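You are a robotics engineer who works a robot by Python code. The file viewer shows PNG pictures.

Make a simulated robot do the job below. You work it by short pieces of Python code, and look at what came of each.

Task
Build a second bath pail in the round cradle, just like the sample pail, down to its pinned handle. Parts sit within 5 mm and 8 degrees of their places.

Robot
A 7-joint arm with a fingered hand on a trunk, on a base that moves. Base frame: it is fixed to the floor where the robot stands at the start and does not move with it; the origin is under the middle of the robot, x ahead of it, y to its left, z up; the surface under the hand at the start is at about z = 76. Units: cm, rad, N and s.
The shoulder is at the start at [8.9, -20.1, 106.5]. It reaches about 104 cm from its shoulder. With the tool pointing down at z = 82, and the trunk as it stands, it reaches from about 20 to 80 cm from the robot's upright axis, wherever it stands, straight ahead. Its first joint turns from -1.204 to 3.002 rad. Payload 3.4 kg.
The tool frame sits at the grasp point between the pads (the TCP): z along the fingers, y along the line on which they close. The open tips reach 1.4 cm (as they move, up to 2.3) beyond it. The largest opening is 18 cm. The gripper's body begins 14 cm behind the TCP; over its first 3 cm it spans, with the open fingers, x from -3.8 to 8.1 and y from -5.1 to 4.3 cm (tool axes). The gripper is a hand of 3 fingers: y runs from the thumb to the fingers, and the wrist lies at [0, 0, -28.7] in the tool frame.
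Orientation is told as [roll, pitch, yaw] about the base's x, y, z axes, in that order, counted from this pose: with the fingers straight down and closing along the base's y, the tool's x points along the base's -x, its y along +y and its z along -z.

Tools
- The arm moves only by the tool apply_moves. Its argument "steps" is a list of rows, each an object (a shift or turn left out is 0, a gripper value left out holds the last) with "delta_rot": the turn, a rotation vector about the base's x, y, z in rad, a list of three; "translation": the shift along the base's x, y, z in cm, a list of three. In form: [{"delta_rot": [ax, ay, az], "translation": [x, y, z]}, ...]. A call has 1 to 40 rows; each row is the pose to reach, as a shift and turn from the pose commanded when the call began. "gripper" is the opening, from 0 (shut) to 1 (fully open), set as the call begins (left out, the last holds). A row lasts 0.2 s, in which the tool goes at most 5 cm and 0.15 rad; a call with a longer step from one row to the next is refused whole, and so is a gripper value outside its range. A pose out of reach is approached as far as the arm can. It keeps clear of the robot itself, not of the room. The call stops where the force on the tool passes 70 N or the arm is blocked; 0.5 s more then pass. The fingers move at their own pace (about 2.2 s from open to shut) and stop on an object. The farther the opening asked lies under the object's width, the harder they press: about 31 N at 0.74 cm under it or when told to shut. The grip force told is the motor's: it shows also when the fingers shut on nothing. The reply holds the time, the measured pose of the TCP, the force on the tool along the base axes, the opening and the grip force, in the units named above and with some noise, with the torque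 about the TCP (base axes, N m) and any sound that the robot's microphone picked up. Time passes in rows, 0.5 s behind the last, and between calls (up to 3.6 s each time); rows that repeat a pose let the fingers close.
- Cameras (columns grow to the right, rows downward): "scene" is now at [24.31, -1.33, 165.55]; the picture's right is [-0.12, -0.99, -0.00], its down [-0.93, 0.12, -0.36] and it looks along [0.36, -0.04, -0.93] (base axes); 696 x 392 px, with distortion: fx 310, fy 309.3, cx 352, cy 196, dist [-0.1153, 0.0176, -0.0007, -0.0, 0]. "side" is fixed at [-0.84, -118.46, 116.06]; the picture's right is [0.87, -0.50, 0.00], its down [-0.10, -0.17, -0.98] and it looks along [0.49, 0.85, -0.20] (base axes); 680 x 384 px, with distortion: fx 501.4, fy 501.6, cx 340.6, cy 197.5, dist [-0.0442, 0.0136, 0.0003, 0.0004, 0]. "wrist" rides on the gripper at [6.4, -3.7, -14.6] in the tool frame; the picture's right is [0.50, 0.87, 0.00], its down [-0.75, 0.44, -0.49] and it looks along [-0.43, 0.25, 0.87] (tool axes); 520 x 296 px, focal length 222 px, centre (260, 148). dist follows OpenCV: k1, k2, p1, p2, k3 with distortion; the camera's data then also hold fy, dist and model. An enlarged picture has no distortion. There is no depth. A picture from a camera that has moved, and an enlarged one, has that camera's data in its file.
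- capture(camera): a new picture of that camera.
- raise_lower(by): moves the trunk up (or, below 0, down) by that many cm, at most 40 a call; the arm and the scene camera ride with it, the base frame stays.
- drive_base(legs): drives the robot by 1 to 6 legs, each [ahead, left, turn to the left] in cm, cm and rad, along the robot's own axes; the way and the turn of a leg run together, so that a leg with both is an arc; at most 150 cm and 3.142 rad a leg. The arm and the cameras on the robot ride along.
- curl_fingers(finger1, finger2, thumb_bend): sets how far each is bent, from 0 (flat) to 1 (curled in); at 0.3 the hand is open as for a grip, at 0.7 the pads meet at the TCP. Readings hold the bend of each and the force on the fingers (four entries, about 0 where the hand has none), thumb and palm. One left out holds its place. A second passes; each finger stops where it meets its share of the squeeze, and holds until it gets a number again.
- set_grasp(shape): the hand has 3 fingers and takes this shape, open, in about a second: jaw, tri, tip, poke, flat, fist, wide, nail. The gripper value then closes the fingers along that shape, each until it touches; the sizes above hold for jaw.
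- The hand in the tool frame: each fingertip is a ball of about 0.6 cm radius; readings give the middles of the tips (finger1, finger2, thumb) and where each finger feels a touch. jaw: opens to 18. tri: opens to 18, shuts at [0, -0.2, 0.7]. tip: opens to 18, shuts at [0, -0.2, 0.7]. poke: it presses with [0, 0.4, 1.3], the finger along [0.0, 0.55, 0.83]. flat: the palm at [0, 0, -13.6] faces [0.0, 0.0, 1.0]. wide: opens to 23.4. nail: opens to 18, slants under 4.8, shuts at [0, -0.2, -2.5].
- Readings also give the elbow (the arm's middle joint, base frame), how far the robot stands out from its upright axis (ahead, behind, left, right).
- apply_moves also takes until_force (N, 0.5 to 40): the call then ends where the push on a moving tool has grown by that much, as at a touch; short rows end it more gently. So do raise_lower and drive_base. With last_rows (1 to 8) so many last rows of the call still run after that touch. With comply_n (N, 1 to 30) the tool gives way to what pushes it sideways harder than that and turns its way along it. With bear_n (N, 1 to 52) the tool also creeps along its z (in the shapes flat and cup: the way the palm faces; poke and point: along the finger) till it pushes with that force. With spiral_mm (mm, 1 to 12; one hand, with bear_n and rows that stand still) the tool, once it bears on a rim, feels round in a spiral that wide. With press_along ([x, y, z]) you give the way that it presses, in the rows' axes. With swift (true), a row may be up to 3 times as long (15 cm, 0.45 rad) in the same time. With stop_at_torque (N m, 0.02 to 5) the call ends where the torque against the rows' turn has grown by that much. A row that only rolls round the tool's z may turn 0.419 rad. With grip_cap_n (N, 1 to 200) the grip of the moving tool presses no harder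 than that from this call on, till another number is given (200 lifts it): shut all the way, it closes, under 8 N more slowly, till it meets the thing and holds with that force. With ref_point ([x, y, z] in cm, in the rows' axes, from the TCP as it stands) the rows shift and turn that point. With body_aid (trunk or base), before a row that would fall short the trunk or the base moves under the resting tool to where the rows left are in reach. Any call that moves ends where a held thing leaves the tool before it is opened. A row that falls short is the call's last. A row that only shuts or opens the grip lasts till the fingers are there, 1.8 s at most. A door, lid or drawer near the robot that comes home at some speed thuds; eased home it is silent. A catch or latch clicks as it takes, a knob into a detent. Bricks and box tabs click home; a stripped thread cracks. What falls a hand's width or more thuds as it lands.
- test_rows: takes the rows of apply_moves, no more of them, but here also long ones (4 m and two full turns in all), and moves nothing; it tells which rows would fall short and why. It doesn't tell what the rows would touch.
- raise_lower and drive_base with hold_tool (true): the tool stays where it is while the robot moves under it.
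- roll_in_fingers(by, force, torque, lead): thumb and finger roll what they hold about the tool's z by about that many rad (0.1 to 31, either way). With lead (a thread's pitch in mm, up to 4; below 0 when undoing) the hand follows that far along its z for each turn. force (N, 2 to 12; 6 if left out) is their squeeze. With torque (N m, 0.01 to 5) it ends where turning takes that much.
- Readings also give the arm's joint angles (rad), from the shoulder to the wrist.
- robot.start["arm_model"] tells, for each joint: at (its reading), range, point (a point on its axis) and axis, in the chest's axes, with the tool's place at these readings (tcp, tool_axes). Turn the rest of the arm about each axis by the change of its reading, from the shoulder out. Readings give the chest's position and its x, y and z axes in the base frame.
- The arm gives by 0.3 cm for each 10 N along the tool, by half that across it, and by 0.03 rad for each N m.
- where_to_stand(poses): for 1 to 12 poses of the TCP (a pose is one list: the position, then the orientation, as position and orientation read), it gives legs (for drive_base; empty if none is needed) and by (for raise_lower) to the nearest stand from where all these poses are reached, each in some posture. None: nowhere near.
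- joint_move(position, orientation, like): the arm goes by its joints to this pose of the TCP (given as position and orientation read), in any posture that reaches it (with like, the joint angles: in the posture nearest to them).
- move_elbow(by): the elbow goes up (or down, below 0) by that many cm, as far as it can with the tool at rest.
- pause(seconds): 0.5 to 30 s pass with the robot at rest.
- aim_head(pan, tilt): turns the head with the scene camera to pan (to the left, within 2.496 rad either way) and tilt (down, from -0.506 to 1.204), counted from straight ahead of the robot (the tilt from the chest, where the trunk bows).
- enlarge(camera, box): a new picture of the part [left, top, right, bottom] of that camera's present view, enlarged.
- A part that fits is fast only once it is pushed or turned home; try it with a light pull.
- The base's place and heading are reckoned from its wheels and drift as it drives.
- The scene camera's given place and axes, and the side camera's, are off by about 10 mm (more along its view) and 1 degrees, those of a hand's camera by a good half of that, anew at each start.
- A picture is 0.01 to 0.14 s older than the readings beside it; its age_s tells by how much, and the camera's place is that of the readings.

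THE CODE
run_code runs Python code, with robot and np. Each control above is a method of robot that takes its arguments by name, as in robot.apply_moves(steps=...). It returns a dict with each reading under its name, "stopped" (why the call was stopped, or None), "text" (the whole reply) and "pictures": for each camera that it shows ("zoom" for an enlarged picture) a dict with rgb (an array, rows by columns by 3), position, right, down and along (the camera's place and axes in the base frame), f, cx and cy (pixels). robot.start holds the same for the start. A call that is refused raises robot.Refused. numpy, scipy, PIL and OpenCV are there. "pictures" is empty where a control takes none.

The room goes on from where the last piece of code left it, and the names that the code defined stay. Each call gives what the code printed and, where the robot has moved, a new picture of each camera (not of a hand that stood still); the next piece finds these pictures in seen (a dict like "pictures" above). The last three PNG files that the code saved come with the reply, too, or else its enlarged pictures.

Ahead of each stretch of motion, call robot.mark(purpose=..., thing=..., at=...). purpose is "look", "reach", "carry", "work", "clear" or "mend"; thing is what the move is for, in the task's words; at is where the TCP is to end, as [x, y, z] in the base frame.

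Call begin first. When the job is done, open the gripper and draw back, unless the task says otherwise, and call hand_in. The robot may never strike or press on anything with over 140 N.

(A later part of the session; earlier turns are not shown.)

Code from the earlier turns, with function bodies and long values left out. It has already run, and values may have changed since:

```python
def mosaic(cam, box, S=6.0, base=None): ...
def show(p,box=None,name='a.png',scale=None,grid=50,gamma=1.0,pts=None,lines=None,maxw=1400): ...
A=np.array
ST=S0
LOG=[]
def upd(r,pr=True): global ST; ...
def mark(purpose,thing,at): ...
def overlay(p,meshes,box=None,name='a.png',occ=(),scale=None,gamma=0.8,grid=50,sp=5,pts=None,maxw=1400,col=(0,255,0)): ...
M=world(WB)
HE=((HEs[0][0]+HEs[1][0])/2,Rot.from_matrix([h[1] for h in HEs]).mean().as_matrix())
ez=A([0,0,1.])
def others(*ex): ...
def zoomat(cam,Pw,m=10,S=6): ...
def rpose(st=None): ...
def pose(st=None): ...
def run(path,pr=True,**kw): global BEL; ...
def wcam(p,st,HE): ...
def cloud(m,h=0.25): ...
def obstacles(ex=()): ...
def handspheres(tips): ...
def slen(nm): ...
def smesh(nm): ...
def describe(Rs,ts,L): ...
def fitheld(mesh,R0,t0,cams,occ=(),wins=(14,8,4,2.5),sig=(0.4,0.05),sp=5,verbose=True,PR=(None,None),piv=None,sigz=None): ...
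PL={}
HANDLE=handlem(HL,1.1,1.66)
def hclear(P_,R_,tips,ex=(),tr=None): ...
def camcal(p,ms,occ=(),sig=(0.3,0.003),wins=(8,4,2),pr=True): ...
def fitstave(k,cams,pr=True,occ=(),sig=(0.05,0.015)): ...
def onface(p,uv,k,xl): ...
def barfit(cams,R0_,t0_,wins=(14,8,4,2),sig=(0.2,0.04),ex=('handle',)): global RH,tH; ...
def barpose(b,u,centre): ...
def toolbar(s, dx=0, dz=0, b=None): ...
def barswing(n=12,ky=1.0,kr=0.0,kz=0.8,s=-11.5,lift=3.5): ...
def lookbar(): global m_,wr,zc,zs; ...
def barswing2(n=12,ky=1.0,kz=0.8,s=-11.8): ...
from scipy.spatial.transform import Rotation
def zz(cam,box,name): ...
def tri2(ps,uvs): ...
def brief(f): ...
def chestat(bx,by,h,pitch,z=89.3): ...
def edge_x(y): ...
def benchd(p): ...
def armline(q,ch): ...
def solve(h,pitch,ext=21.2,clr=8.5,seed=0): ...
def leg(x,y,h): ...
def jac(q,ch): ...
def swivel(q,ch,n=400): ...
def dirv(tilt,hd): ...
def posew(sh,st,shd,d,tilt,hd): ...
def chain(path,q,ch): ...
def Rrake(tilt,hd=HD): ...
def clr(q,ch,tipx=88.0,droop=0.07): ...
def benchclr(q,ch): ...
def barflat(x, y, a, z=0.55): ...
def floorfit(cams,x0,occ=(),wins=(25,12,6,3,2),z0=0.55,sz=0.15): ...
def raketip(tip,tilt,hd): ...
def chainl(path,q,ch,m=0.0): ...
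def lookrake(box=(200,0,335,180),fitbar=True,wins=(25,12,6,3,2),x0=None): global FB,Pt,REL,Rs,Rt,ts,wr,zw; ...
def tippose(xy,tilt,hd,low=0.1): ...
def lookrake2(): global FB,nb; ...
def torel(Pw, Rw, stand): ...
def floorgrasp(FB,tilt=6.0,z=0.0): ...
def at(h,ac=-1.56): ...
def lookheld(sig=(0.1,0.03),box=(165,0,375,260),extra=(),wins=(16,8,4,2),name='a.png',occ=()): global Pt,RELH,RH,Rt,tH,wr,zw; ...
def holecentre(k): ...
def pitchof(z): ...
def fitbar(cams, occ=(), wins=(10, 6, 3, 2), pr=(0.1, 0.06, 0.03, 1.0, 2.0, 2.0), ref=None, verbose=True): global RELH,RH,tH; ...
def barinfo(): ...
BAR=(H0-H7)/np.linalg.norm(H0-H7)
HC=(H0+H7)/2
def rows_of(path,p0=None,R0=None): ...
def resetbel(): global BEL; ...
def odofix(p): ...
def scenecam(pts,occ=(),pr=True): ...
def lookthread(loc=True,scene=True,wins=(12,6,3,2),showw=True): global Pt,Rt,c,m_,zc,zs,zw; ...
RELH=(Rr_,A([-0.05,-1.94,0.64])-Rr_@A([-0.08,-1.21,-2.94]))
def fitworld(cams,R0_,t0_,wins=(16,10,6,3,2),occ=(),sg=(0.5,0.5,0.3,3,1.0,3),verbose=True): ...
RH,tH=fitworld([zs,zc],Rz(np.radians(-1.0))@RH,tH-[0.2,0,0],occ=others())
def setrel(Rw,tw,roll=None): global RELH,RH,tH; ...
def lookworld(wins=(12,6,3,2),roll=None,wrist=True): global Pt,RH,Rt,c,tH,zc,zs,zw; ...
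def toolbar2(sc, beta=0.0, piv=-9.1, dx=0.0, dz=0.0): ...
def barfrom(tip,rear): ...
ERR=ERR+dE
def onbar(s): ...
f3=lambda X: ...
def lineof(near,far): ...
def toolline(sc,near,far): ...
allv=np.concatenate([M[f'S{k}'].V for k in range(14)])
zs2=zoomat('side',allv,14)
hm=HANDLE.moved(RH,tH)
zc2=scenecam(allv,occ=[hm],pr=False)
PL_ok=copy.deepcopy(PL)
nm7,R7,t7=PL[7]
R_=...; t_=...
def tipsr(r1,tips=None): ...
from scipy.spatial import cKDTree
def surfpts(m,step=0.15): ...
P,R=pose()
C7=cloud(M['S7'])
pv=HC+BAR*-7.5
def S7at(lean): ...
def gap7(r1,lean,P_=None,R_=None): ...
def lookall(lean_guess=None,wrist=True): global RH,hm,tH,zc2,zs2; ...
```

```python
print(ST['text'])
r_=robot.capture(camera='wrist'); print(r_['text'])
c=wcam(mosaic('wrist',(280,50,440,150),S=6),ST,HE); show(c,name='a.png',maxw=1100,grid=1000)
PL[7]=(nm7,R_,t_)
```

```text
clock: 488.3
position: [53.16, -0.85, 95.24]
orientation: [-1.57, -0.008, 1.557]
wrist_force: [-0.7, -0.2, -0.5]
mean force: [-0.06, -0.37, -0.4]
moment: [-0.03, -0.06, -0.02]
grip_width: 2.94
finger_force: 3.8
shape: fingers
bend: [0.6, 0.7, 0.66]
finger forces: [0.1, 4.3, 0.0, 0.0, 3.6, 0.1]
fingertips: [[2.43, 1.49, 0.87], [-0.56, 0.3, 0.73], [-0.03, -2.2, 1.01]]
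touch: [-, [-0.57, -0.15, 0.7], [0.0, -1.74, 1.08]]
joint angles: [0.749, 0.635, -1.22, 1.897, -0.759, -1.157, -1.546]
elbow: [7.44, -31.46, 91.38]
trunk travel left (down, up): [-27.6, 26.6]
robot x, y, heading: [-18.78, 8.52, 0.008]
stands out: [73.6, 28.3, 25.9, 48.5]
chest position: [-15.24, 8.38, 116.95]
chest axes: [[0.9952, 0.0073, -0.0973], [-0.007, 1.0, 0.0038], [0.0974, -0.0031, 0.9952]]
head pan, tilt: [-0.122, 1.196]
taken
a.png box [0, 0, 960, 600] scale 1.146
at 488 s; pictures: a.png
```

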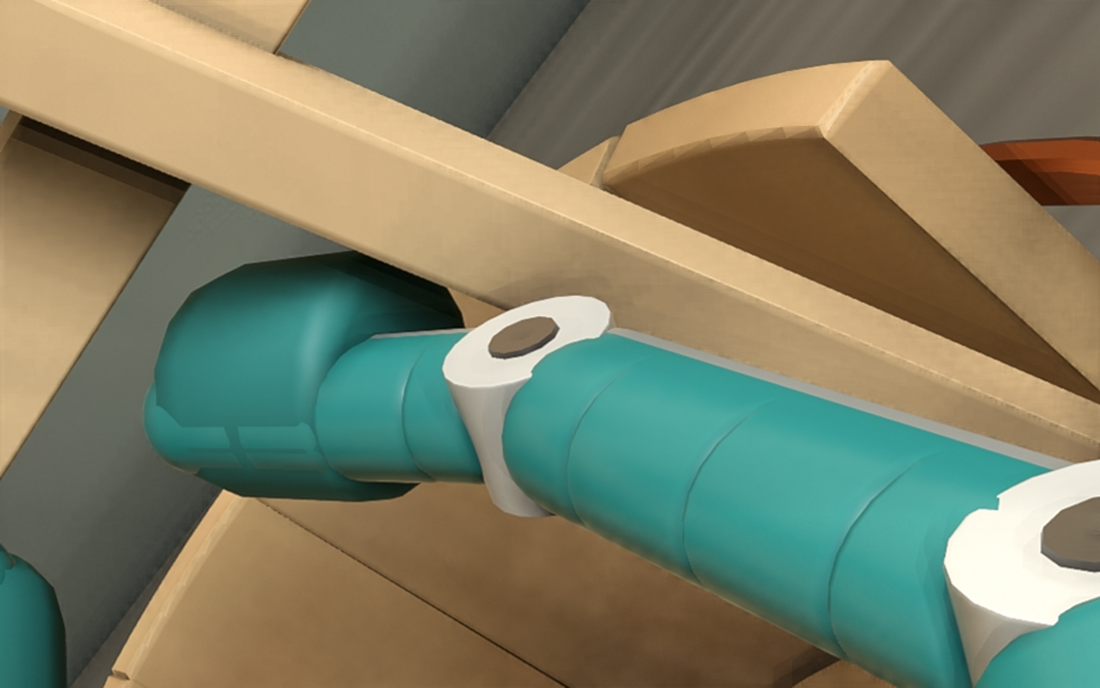

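```python
print(type(LOG),len(LOG))
print(brief(upd))
last=None
for i,e in enumerate(LOG):
    try:
        if e.get('shape')=='fingers' or (last is not None and last.get('shape')=='fingers'):
            print(i,e['clock'],e.get('shape'),e.get('bend'),e.get('fingertips'),e.get('finger forces'))
        last=e
    except Exception as ex:
        print(i,type(e),ex); break
```

```text
<class 'list'> 185
upd (r, pr=True) position r ? r =>ST; LOG .append r .items () k v =>('k', 'v'); k ('pictures',) ? ('k', 'v') =>v; =>k; () pr ? print t r .get clock () stop r .get stopped () 
 pos r position [] ori r orientation [] F r wrist_force [] M r moment [] w r grip_width [] gf r finger_force [] 
 tips r fingertips [] ff r finger forces [] 
 q r joint angles [] elbow r elbow [] () r .items () k v =>('k', 'v'); k S0 ? ('k', 'v') =>ex; =>k; =>v; ex ? print  extra ex () r RET; =>v; =>k; =>v; =>k;

None
111 303.2 fingers [0.6, 0.69, 0.69] [[2.51, 1.42, 0.71], [-0.81, 0.52, 0.73], [-0.07, -0.88, 0.67]] [0.0, 0.1, 0.0, 0.0, 0.0, 0.0]
112 304.9 fingers [0.6, 0.69, 0.69] [[2.51, 1.42, 0.71], [-0.77, 0.49, 0.65], [-0.07, -0.88, 0.67]] [0.0, 0.1, 0.0, 0.0, 0.1, 0.0]
113 307.2 fingers [0.6, 0.69, 0.69] [[2.51, 1.42, 0.71], [-0.77, 0.49, 0.65], [0.04, -0.85, 0.79]] [0.0, 0.0, 0.1, 0.0, 1.8, 0.0]
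114 308.4 fingers [0.6, 0.69, 0.7] [[2.51, 1.42, 0.71], [-0.77, 0.49, 0.65], [-0.05, -0.75, 0.82]] [0.1, 0.0, 0.0, 0.0, 3.1, 0.1]
115 310.7 fingers [0.6, 0.69, 0.69] [[2.51, 1.42, 0.71], [-0.77, 0.49, 0.65], [0.03, -1.0, 0.74]] [0.0, 0.0, 0.0, 0.1, 0.8, 0.0]
116 311.9 fingers [0.6, 0.69, 0.69] [[2.51, 1.42, 0.71], [-0.77, 0.49, 0.65], [0.04, -0.79, 0.74]] [0.0, 0.0, 0.0, 0.0, 1.5, 0.1]
117 313.4 fingers [0.64, 0.69, 0.68] [[1.72, 0.95, 0.78], [-0.91, 0.5, 0.71], [0.0, -1.06, 0.61]] [5.7, 2.7, 0.1, 0.1, 6.2, 0.1]
118 314.2 fingers [0.64, 0.69, 0.68] [[1.68, 1.06, 0.78], [-0.66, 0.48, 0.98], [0.03, -0.82, 0.54]] [10.5, 4.6, 0.1, 0.0, 5.6, 0.1]
119 315.6 fingers [0.64, 0.71, 0.7] [[1.66, 1.13, 0.85], [-0.51, -0.04, 0.51], [0.02, -0.65, 0.68]] [12.7, 10.3, 0.0, 0.0, 11.4, 0.0]
120 316.4 fingers [0.64, 0.7, 0.69] [[1.66, 1.13, 0.85], [-0.63, 0.02, 0.6], [0.02, -0.65, 0.68]] [11.0, 6.2, 0.1, 0.1, 10.0, 0.0]
121 317.3 fingers [0.64, 0.7, 0.69] [[1.66, 1.13, 0.85], [-0.56, 0.1, 0.59], [0.02, -0.6, 0.55]] [11.5, 6.4, 0.0, 0.0, 11.3, 0.0]
122 318.4 fingers [0.65, 0.69, 0.69] [[1.43, 0.95, 0.81], [-1.06, 0.19, 0.67], [-0.01, -1.11, 0.82]] [11.9, 5.2, 0.0, 0.0, 6.6, 0.1]
123 319.8 fingers [0.65, 0.68, 0.69] [[1.41, 1.02, 0.85], [-1.06, 0.19, 0.67], [-0.01, -1.11, 0.82]] [12.0, 5.3, 0.0, 0.0, 6.6, 0.1]
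124 322.5 fingers [0.77, 0.69, 0.69] [[-1.25, -0.51, -0.32], [-0.75, 0.49, 0.68], [-0.05, -0.88, 0.83]] [0.0, 0.1, 0.1, 0.1, 0.0, 0.0]
125 329.5 fingers [0.77, 0.69, 0.69] [[-1.3, -0.47, -0.43], [-0.75, 0.49, 0.68], [0.01, -0.89, 0.74]] [0.1, 0.0, 0.0, 0.0, 0.0, 0.0]
126 331.9 fingers [0.77, 0.69, 0.69] [[-1.3, -0.47, -0.43], [-0.75, 0.49, 0.68], [0.01, -0.89, 0.74]] [0.0, 0.1, 0.0, 0.1, 0.0, 0.0]
127 338.5 wide [0.64, 0.64, 0.64] [[1.7, 0.96, 0.7], [-1.67, 0.99, 0.74], [-0.03, -2.01, 0.73]] [0.1, 0.1, 0.0, 0.1, 0.0, 0.0]
163 445.0 fingers [0.69, 0.69, 0.58] [[0.8, 0.48, 0.67], [-0.69, 0.45, 0.66], [-0.02, -3.42, 0.73]] [0.0, 0.0, 0.0, 0.0, 0.0, 0.0]
164 446.8 fingers [0.69, 0.69, 0.58] [[0.8, 0.48, 0.67], [-0.69, 0.45, 0.66], [-0.02, -3.42, 0.73]] [0.0, 0.1, 0.0, 0.1, 0.0, 0.0]
165 449.1 fingers [0.69, 0.69, 0.58] [[0.61, 0.37, 0.75], [-0.71, 0.38, 0.86], [-0.02, -3.42, 0.73]] [2.1, 2.2, 0.1, 0.0, 0.1, 0.0]
166 449.9 fingers [0.69, 0.69, 0.58] [[0.61, 0.37, 0.75], [-0.71, 0.38, 0.86], [-0.02, -3.42, 0.73]] [1.0, 1.6, 0.1, 0.0, 0.0, 0.0]
167 451.2 wide [0.7, 0.7, 0.63] [[0.51, 0.33, 0.55], [-0.53, 0.34, 0.58], [0.06, -2.1, 0.69]] [0.0, 0.0, 0.1, 0.0, 5.5, 0.1]
177 476.4 fingers [0.72, 0.72, 0.6] [[0.42, -0.45, 0.39], [-0.27, -0.42, 0.44], [0.05, -2.97, 0.8]] [0.0, 0.1, 0.0, 0.0, 4.5, 0.0]
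178 478.1 fingers [0.72, 0.72, 0.57] [[0.42, -0.45, 0.39], [-0.34, -0.5, 0.45], [-0.04, -3.07, 0.5]] [0.0, 0.0, 0.0, 0.1, 2.3, 0.1]
179 479.1 fingers [0.7, 0.7, 0.57] [[0.62, 0.35, 0.74], [-0.65, 0.26, 0.67], [-0.01, -3.6, 0.69]] [0.0, 0.0, 0.0, 0.1, 0.1, 0.0]
180 480.3 fingers [0.7, 0.7, 0.57] [[0.62, 0.35, 0.74], [-0.65, 0.26, 0.67], [-0.01, -3.6, 0.69]] [0.0, 0.0, 0.1, 0.0, 0.1, 0.0]
181 483.8 fingers [0.7, 0.7, 0.57] [[0.62, 0.35, 0.74], [-0.65, 0.26, 0.67], [-0.01, -3.6, 0.69]] [0.0, 0.0, 0.0, 0.0, 0.0, 0.0]
182 485.0 wide [0.7, 0.7, 0.63] [[0.52, 0.45, 0.57], [-0.47, 0.45, 0.6], [0.02, -2.16, 0.74]] [0.0, 0.0, 0.0, 0.0, 6.7, 0.0]
184 488.3 fingers [0.6, 0.7, 0.66] [[2.43, 1.49, 0.87], [-0.56, 0.3, 0.73], [-0.03, -2.2, 1.01]] [0.1, 4.3, 0.0, 0.0, 3.6, 0.1]
at 488 s; pictures: none, as the robot has not moved
```

```python
R7_,t7_=PL[7][1],PL[7][2]
print(describe(R7_,t7_,slen(nm7)))
Q=Rotation.from_rotvec(BAR*np.radians(1.2)).as_matrix()
R_,t_=fitheld(smesh(nm7),Q@R7_,t7_,[zs2,zc2],occ=others('S7')+[hm],wins=(8,6,3,2),sig=(0.15,0.03),sigz=0.1,piv=(0,0,2.0),verbose=True)
PL[7]=(nm7,R_,t_); M['S7']=smesh(nm7).moved(R_,t_)
print(describe(R_,t_,slen(nm7)), f3(holecentre(7)))
P,R=pose(); tips=A(ST['fingertips'])
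S=handspheres(tips)[:27]; X=S[:,:3]@R.T+P
d,j=cKDTree(cloud(M['S7'])).query(X); print(np.c_[S[:,:3],d].round(2)[12:])
overlay(zc2,[M['S7'],hm],box=(230,60,470,340),name='c.png',maxw=900,gamma=1.0,grid=1000,pts=X)
overlay(zs2,[M['S7'],hm],box=(200,80,500,400),name='b.png',maxw=900,gamma=1.0,grid=1000,pts=X)
overlay(c,[M['S7'],hm],name='a.png',maxw=1100,gamma=1.0,grid=1000,pts=X)
```

```text
slot 7 foot r 7.78 z 77.90 lat -0.09 | top r 4.27 lat -0.04 | lean -9.5 side 0.1 twist 0.2
n [205, 117] med 0.39 in1px 0.81
slot 7 foot r 7.72 z 77.97 lat -0.19 | top r 4.31 lat +0.48 | lean -9.2 side 1.8 twist 0.2 [-4.72  0.44  0.  ]
[[ 5.19  3.   -5.3   4.42]
 [ 5.01  2.89 -4.68  3.82]
 [ 4.82  2.78 -4.05  3.25]
 [ 4.64  2.68 -3.43  2.68]
 [ 4.45  2.57 -2.8   2.11]
 [ 4.27  2.47 -2.18  1.54]
 [ 4.27  2.47 -2.18  1.54]
 [ 4.04  2.34 -1.8   1.27]
 [ 3.81  2.22 -1.41  1.11]
 [ 3.58  2.1  -1.03  1.1 ]
 [ 3.35  1.98 -0.65  1.25]
 [ 3.12  1.86 -0.27  1.51]
 [ 2.89  1.73  0.11  1.78]
 [ 2.66  1.61  0.49  2.04]
 [ 2.43  1.49  0.87  2.27]]
c.png box [230, 60, 470, 340] scale 3.571
b.png box [200, 80, 500, 400] scale 3.000
a.png box [0, 0, 960, 600] scale 1.146
at 488 s; pictures: c.png, b.png, a.png
```

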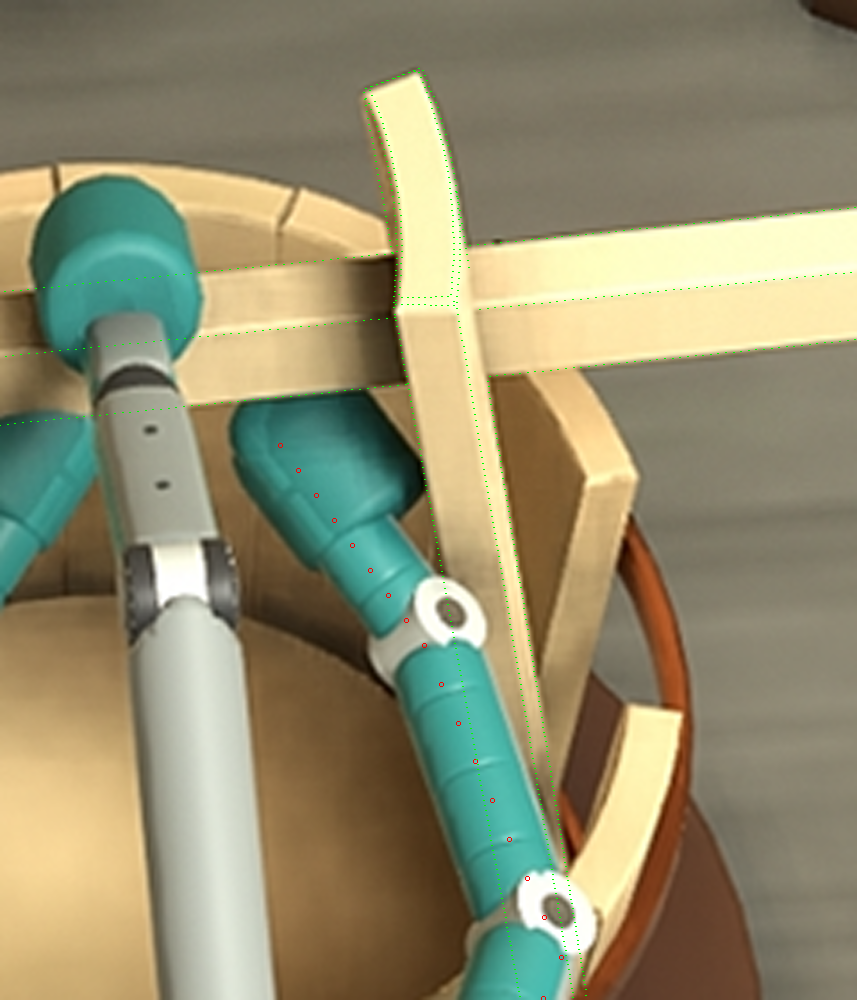

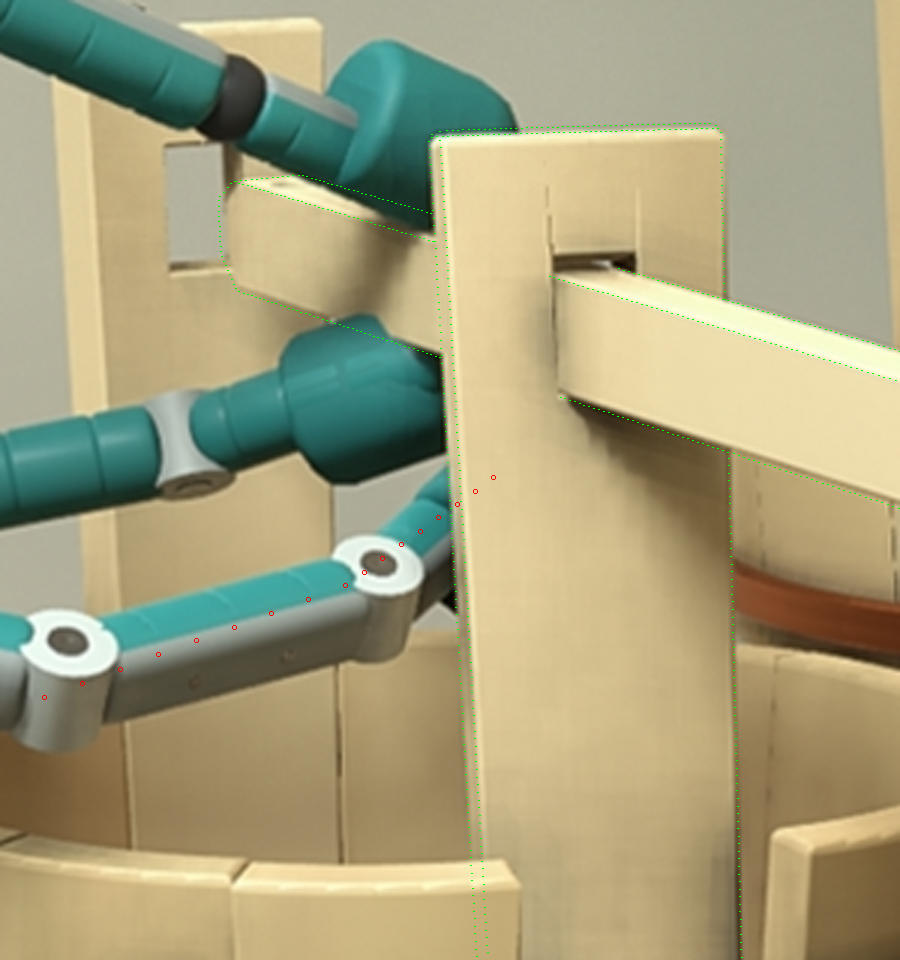

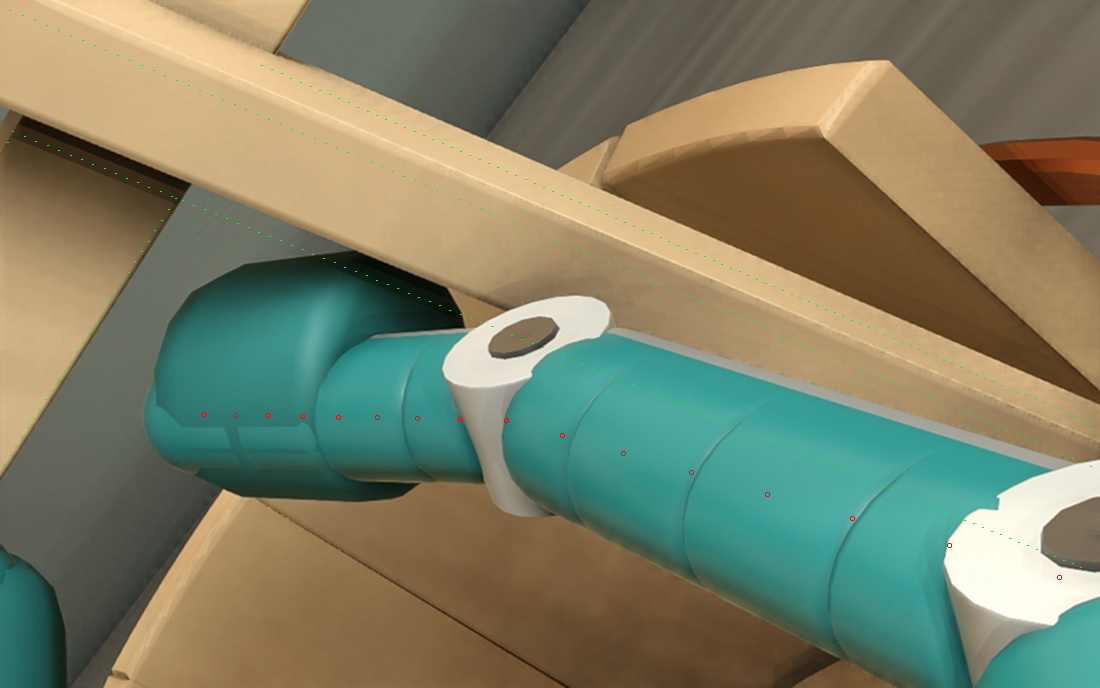

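```python
setrel(RH,tH,-0.3); print(RELH[1].round(2),RELH[0][:,2].round(3))
near,far=(-0.12,-0.08),(-0.05,-0.2)
P,R=pose()
w1=toolline(-6.5,near,far)
print((w1[0]-P).round(2),np.degrees(Rotation.from_matrix(w1[1]@R.T).as_rotvec()).round(2))
def lerp(a,b,u):
    return (a[0]+(b[0]-a[0])*u, Rotation.from_rotvec(Rotation.from_matrix(b[1]@a[1].T).as_rotvec()*u).as_matrix()@a[1])
path=[lerp((P,R),w1,u) for u in (0.12,0.3,0.5,0.7,0.88,1.0)]
mark('mend','tall stave',w1[0])
r=run(path)
lookall(-4.3)
```

```text
[ 5.   -1.01  1.12] [-1.    0.02 -0.01]
[-0.43 -1.52 -0.1 ] [ 0.77  0.27 -0.92]
t 489.9 stop None 
 pos [52.71, -2.44, 95.19] ori [-1.574, -0.019, 1.539] F [0.2, -0.7, 0.6] M [-0.01, -0.03, -0.02] w 3.04 gf 4.2 
 tips [[2.43, 1.49, 0.87], [-0.47, 0.16, 0.55], [0.01, -2.25, 1.12]] ff [0.0, 4.0, 0.1, 0.0, 4.3, 0.0] 
 q [0.73, 0.663, -1.208, 1.916, -0.766, -1.162, -1.527] elbow [6.86, -32.6, 91.53]
 extra {'touch': [None, [-0.48, -0.19, 0.8], [-0.04, -1.81, 1.08]], "joints allow a turn about the tool's z of": [3.84, -2.269]}
n [216, 115] med 0.57 in1px 0.73
slot 7 foot r 7.66 z 77.74 lat -0.24 | top r 6.22 lat +0.14 | lean -3.9 side 1.0 twist 1.1 [-6.38  0.13  0.  ]
n [159, 291] med 0.25 in1px 0.92
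tip (s,dx,dz) [ 5.83 -0.47 -0.09] centre [-6.55  0.11  0.01] rear [-18.93   0.7    0.12] roll 2.0
axis at near hole [-9.1   0.23  0.04] far hole [ 9.1  -0.62 -0.12]
b.png box [0, 0, 681, 730] scale 1.370
c.png box [0, 0, 726, 620] scale 1.515
a.png box [0, 0, 1300, 740] scale 1.000
at 490 s; pictures: scene, wrist, side, b.png, c.png, a.png
```

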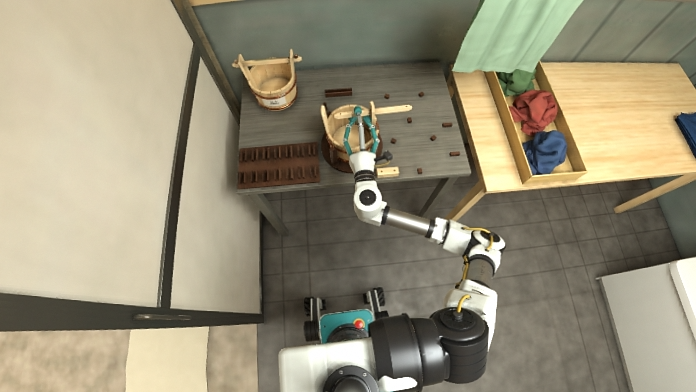

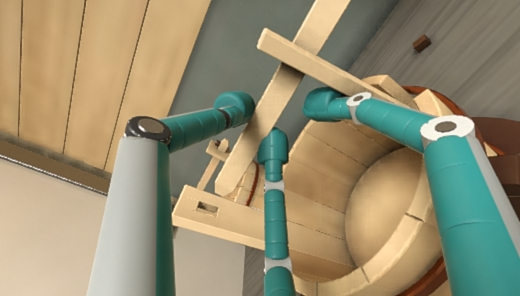

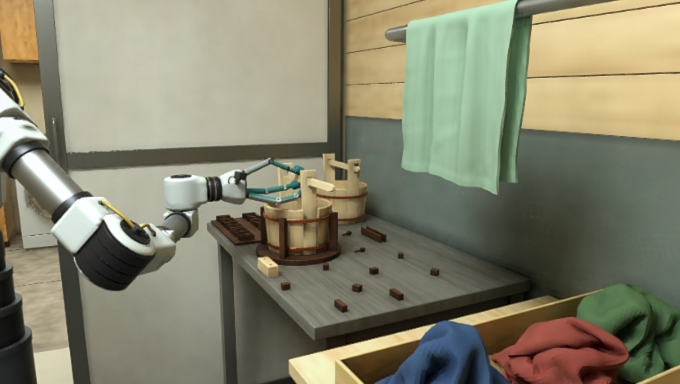

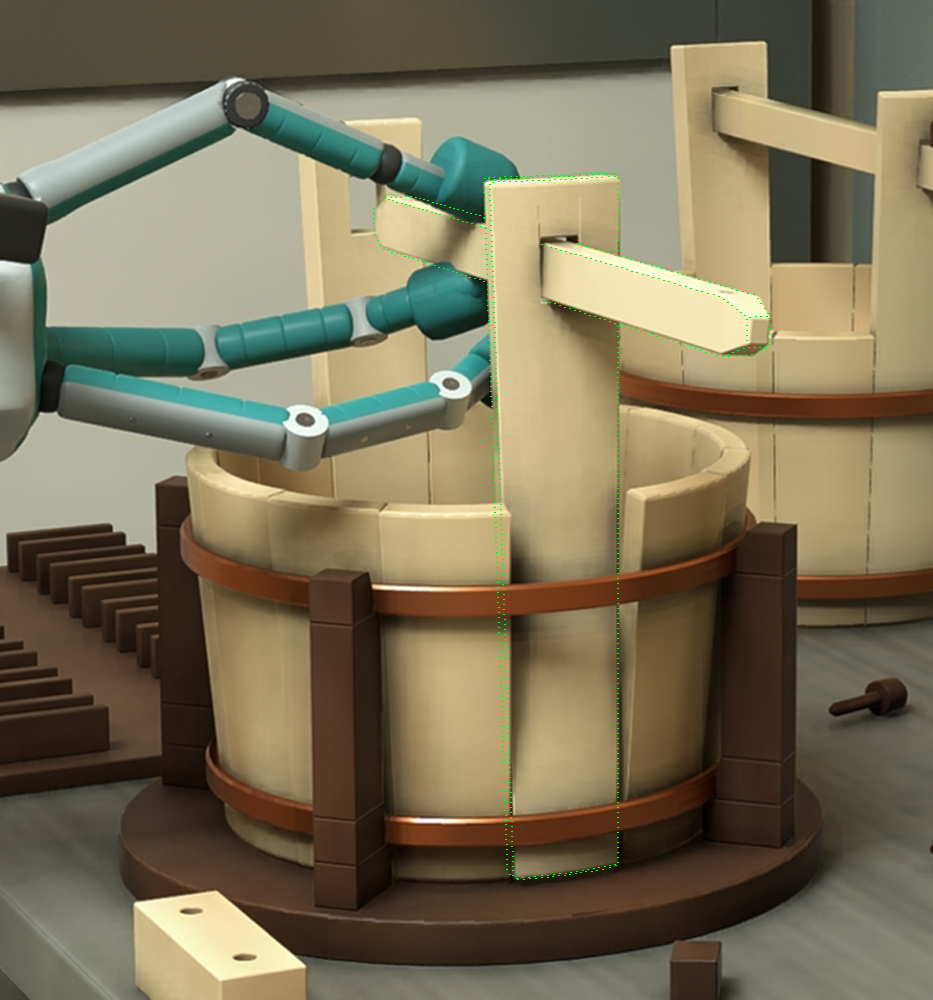

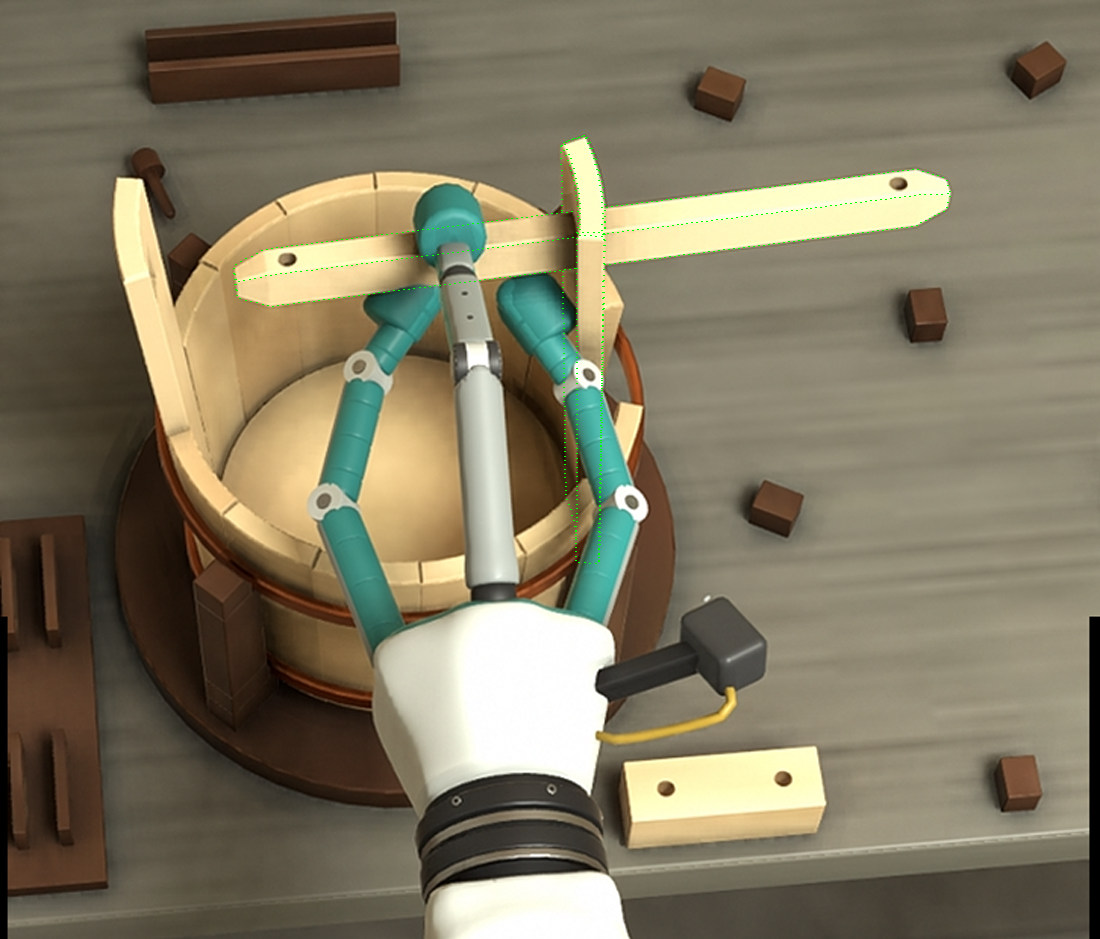

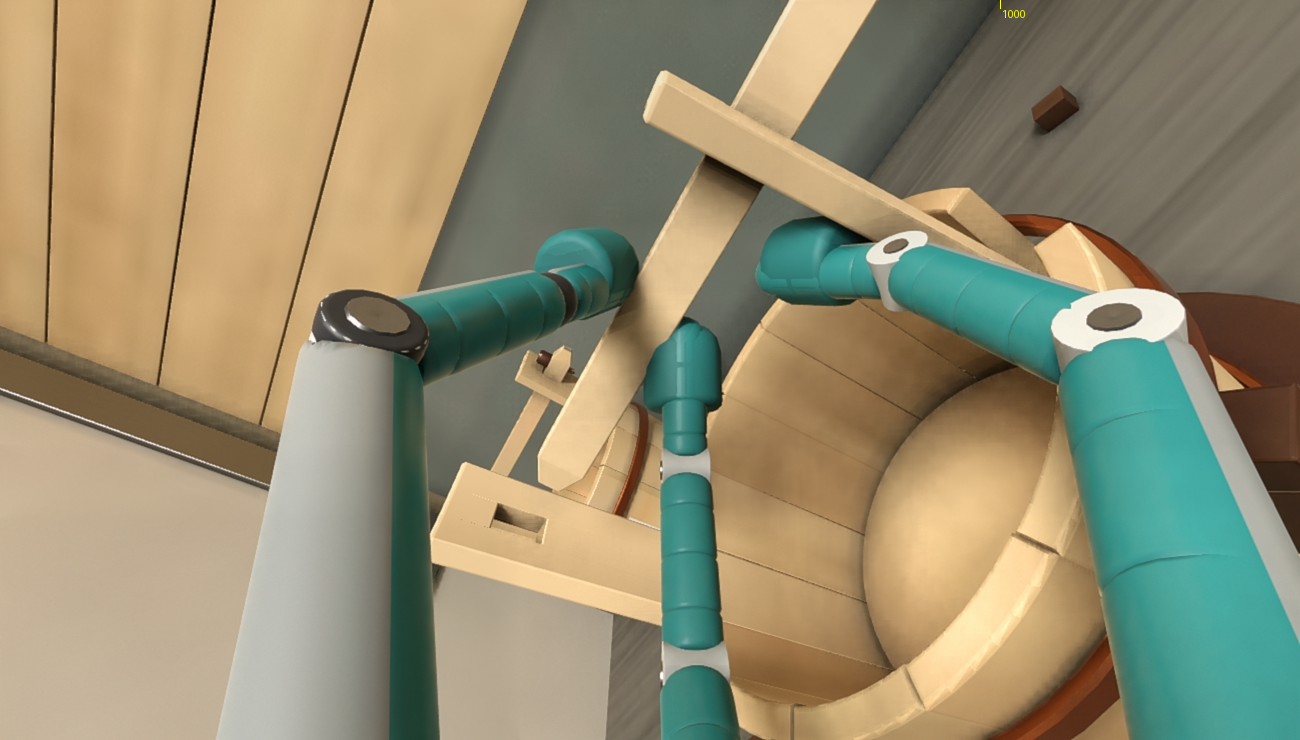

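```python
P,R=pose()
mark('mend','tall stave',P)
setrel(RH,tH,0.0)
r=upd(robot.curl_fingers(finger1=0.48))
print(ST['bend'])
lookall()
```

```text
t 490.9 stop None 
 pos [52.7, -2.43, 95.18] ori [-1.572, -0.019, 1.539] F [-0.8, 0.5, 0.8] M [-0.02, 0.0, -0.01] w 5.0 gf 4.3 
 tips [[4.37, 2.5, 0.73], [-0.72, 0.25, 0.66], [-0.03, -2.32, 1.26]] ff [0.9, 3.2, 0.1, 0.0, 3.4, 0.1] 
 q [0.73, 0.663, -1.208, 1.916, -0.766, -1.162, -1.527] elbow [6.86, -32.6, 91.53]
 extra {'mean force': [0.1, -0.08, 0.32], 'touch': [[5.81, 3.02, -0.67], [-0.73, -0.24, 0.74], [0.06, -1.79, 1.16]]}
[0.5, 0.7, 0.67]
n [203, 68] med 0.43 in1px 0.79
slot 7 foot r 7.08 z 77.63 lat -0.02 | top r 7.10 lat +0.63 | lean -0.0 side 1.8 twist 2.4 [-7.05  0.58  0.  ]
n [129, 289] med 0.25 in1px 0.93
tip (s,dx,dz) [ 5.86 -0.53 -0.06] centre [-6.52  0.16  0.07] rear [-18.9    0.85   0.2 ] roll 2.7
axis at near hole [-9.1  0.3  0.1] far hole [ 9.1  -0.71 -0.1 ]
b.png box [0, 0, 681, 730] scale 1.370
c.png box [0, 0, 747, 617] scale 1.473
a.png box [0, 0, 1300, 740] scale 1.000
at 491 s; pictures: scene, wrist, side, b.png, c.png, a.png
```

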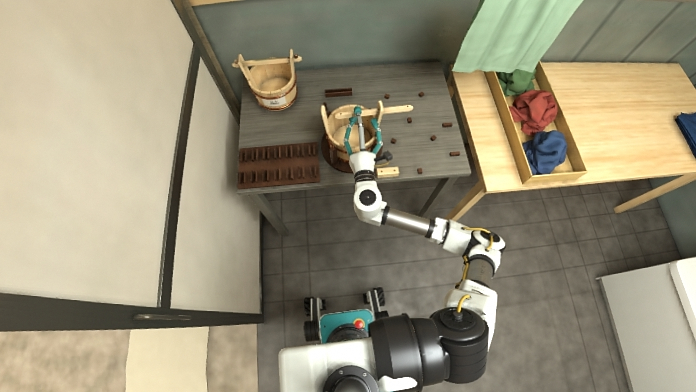

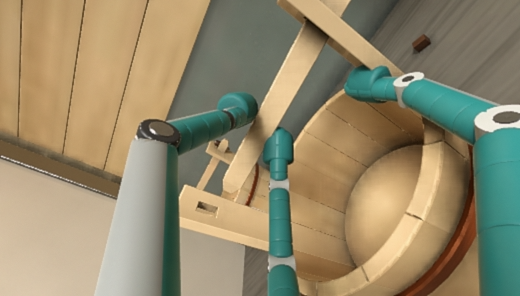

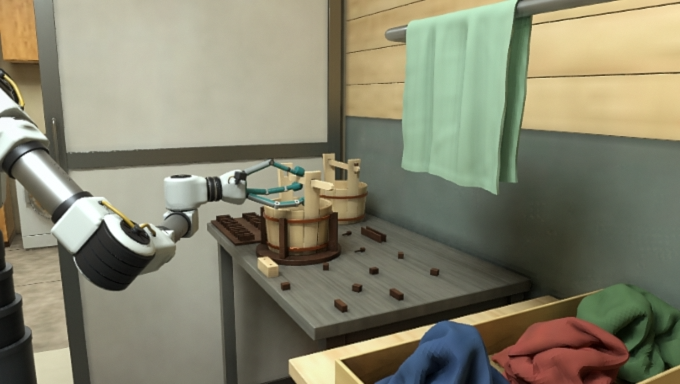

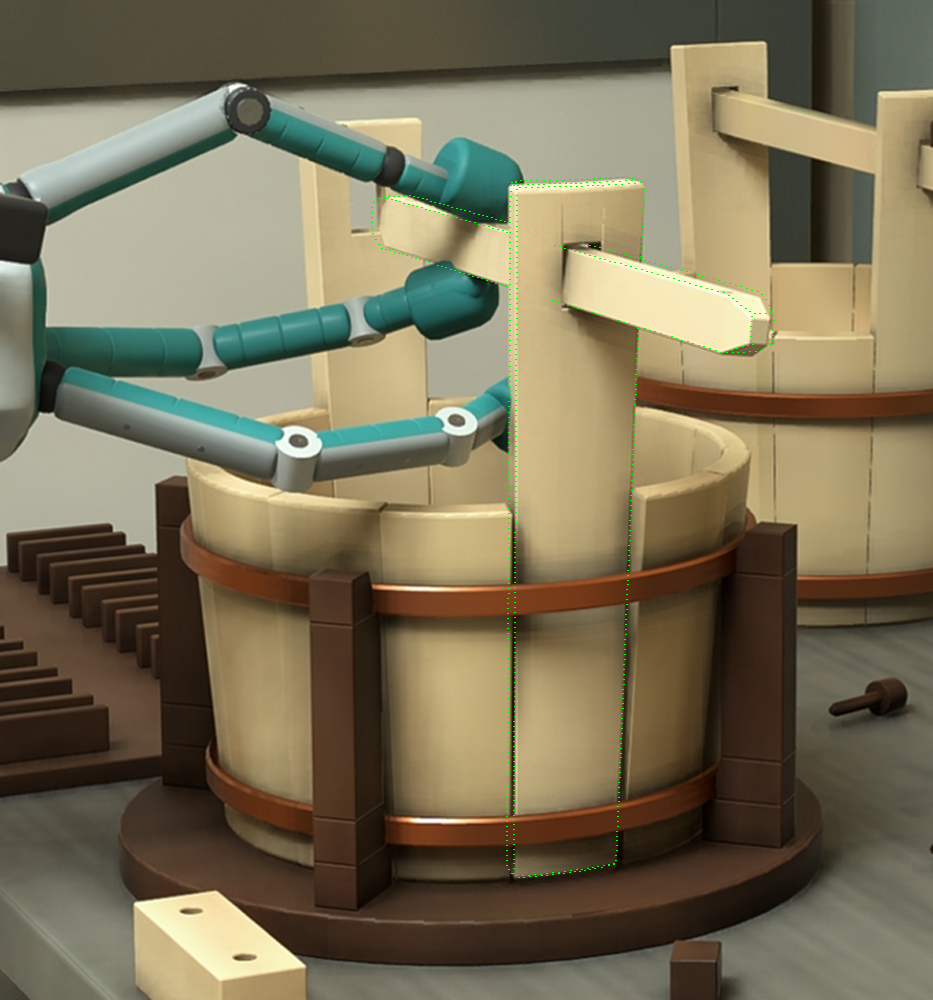

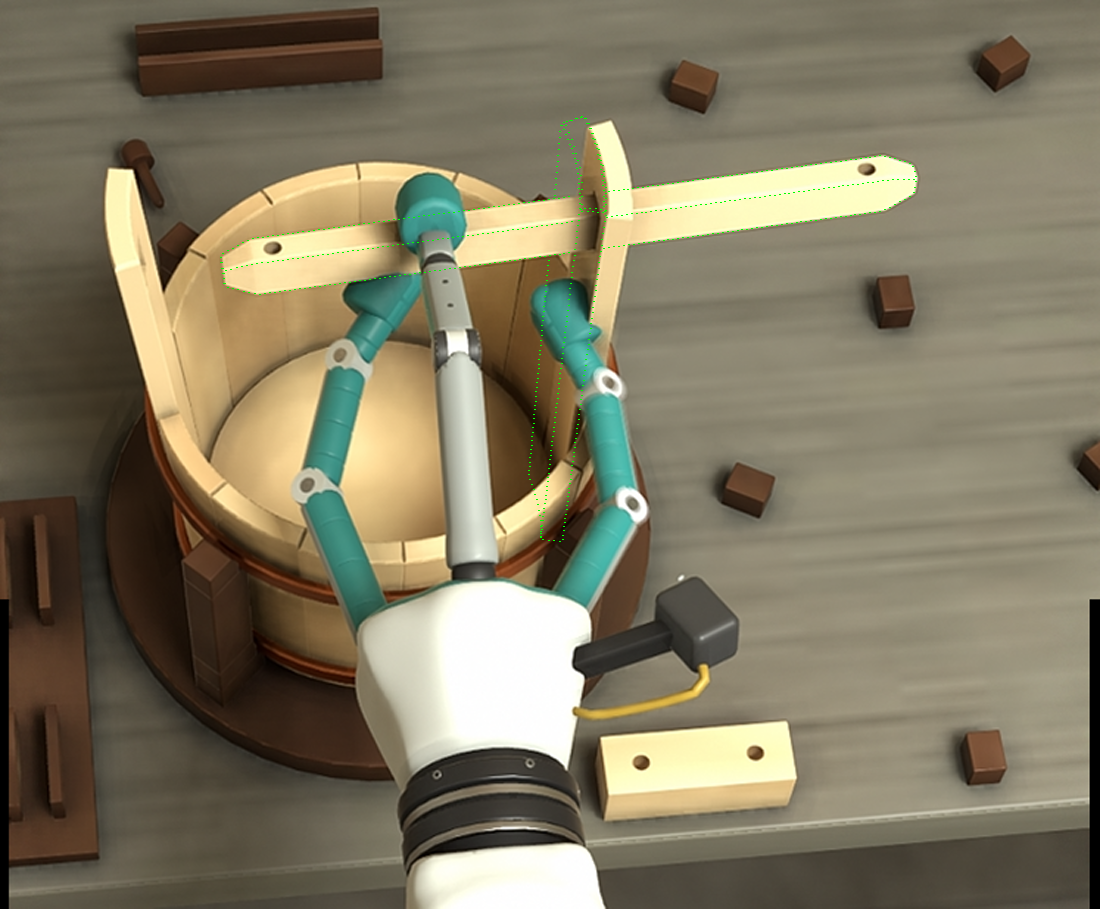

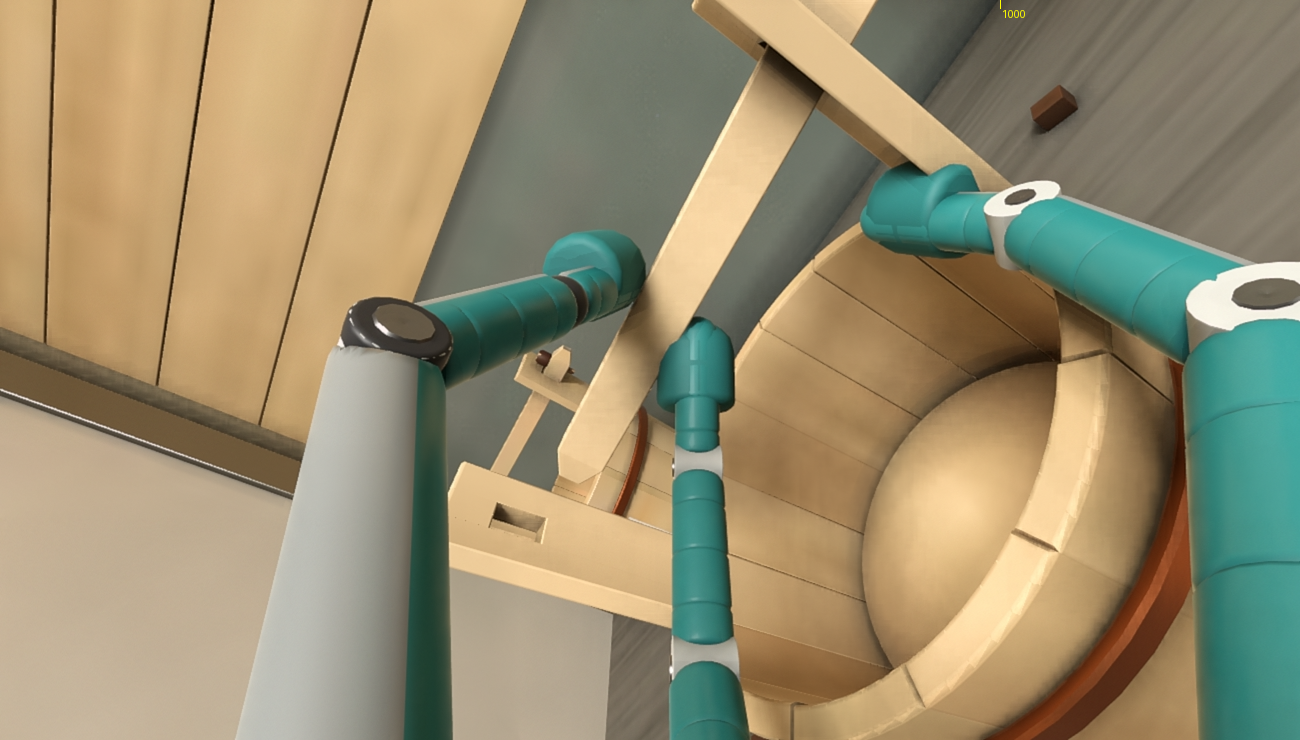

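```python
PL[7]=PL_ok[7]
lookall(2.6,wrist=False)
setrel(RH,tH,None); P,R=pose()
Rb,tb=RELH; u=-tb[0]/Rb[0,2]; print('bar axis at pinch (tool)',(tb+Rb[:,2]*u).round(2),Rb[:,2].round(3))
c=wcam(mosaic('wrist',(120,0,400,280),S=4),ST,HE)
RHw,tHw=RH.copy(),tH.copy()
fitbar([c],occ=others(),wins=(12,8,5,3),pr=(0.4,0.4,0.4,2.0,1.0,1.0))
Rb,tb=RELH; u=-tb[0]/Rb[0,2]; print('bar axis at pinch (tool)',(tb+Rb[:,2]*u).round(2),Rb[:,2].round(3))
overlay(c,[HANDLE.moved(RH,tH)],name='a.png',maxw=1100,gamma=1.0,pts=A(ST['fingertips'])@R.T+P,grid=1000)
```

```text
n [270, 97] med 0.36 in1px 0.90
slot 7 foot r 7.47 z 77.79 lat -0.21 | top r 8.88 lat +0.28 | lean 3.8 side 1.3 twist 1.5 [-8.66  0.24  0.  ]
n [131, 293] med 0.28 in1px 0.88
tip (s,dx,dz) [ 5.59 -0.13 -0.56] centre [-6.79  0.11 -0.07] rear [-19.18   0.36   0.42] roll 2.5
axis at near hole [-9.1   0.16  0.03] far hole [ 9.1  -0.2  -0.69]
b.png box [0, 0, 681, 730] scale 1.370
c.png box [0, 0, 746, 624] scale 1.475
bar axis at pinch (tool) [ 0.   -0.75  1.18] [-1.    0.06 -0.03]
n [334] med 0.29 in1px 0.87
in hand rot [-8.7 -1.4 -4. ] tips [[0.17, 3.52, 1.33], [-0.15, 0.95, 6.26], [0.04, -1.62, 5.38]]
tip (s,dx,dz) [ 5.43 -0.32 -0.62] centre [-6.95 -0.1  -0.04] rear [-19.33   0.12   0.54] roll 9.0
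axis at near hole [-9.1  -0.06  0.06] far hole [ 9.1  -0.38 -0.8 ]
bar axis at pinch (tool) [ 0.   -0.72  0.97] [-1.    0.07 -0.03]
a.png box [0, 0, 1120, 1120] scale 0.893
at 491 s; pictures: b.png, c.png, a.png
```

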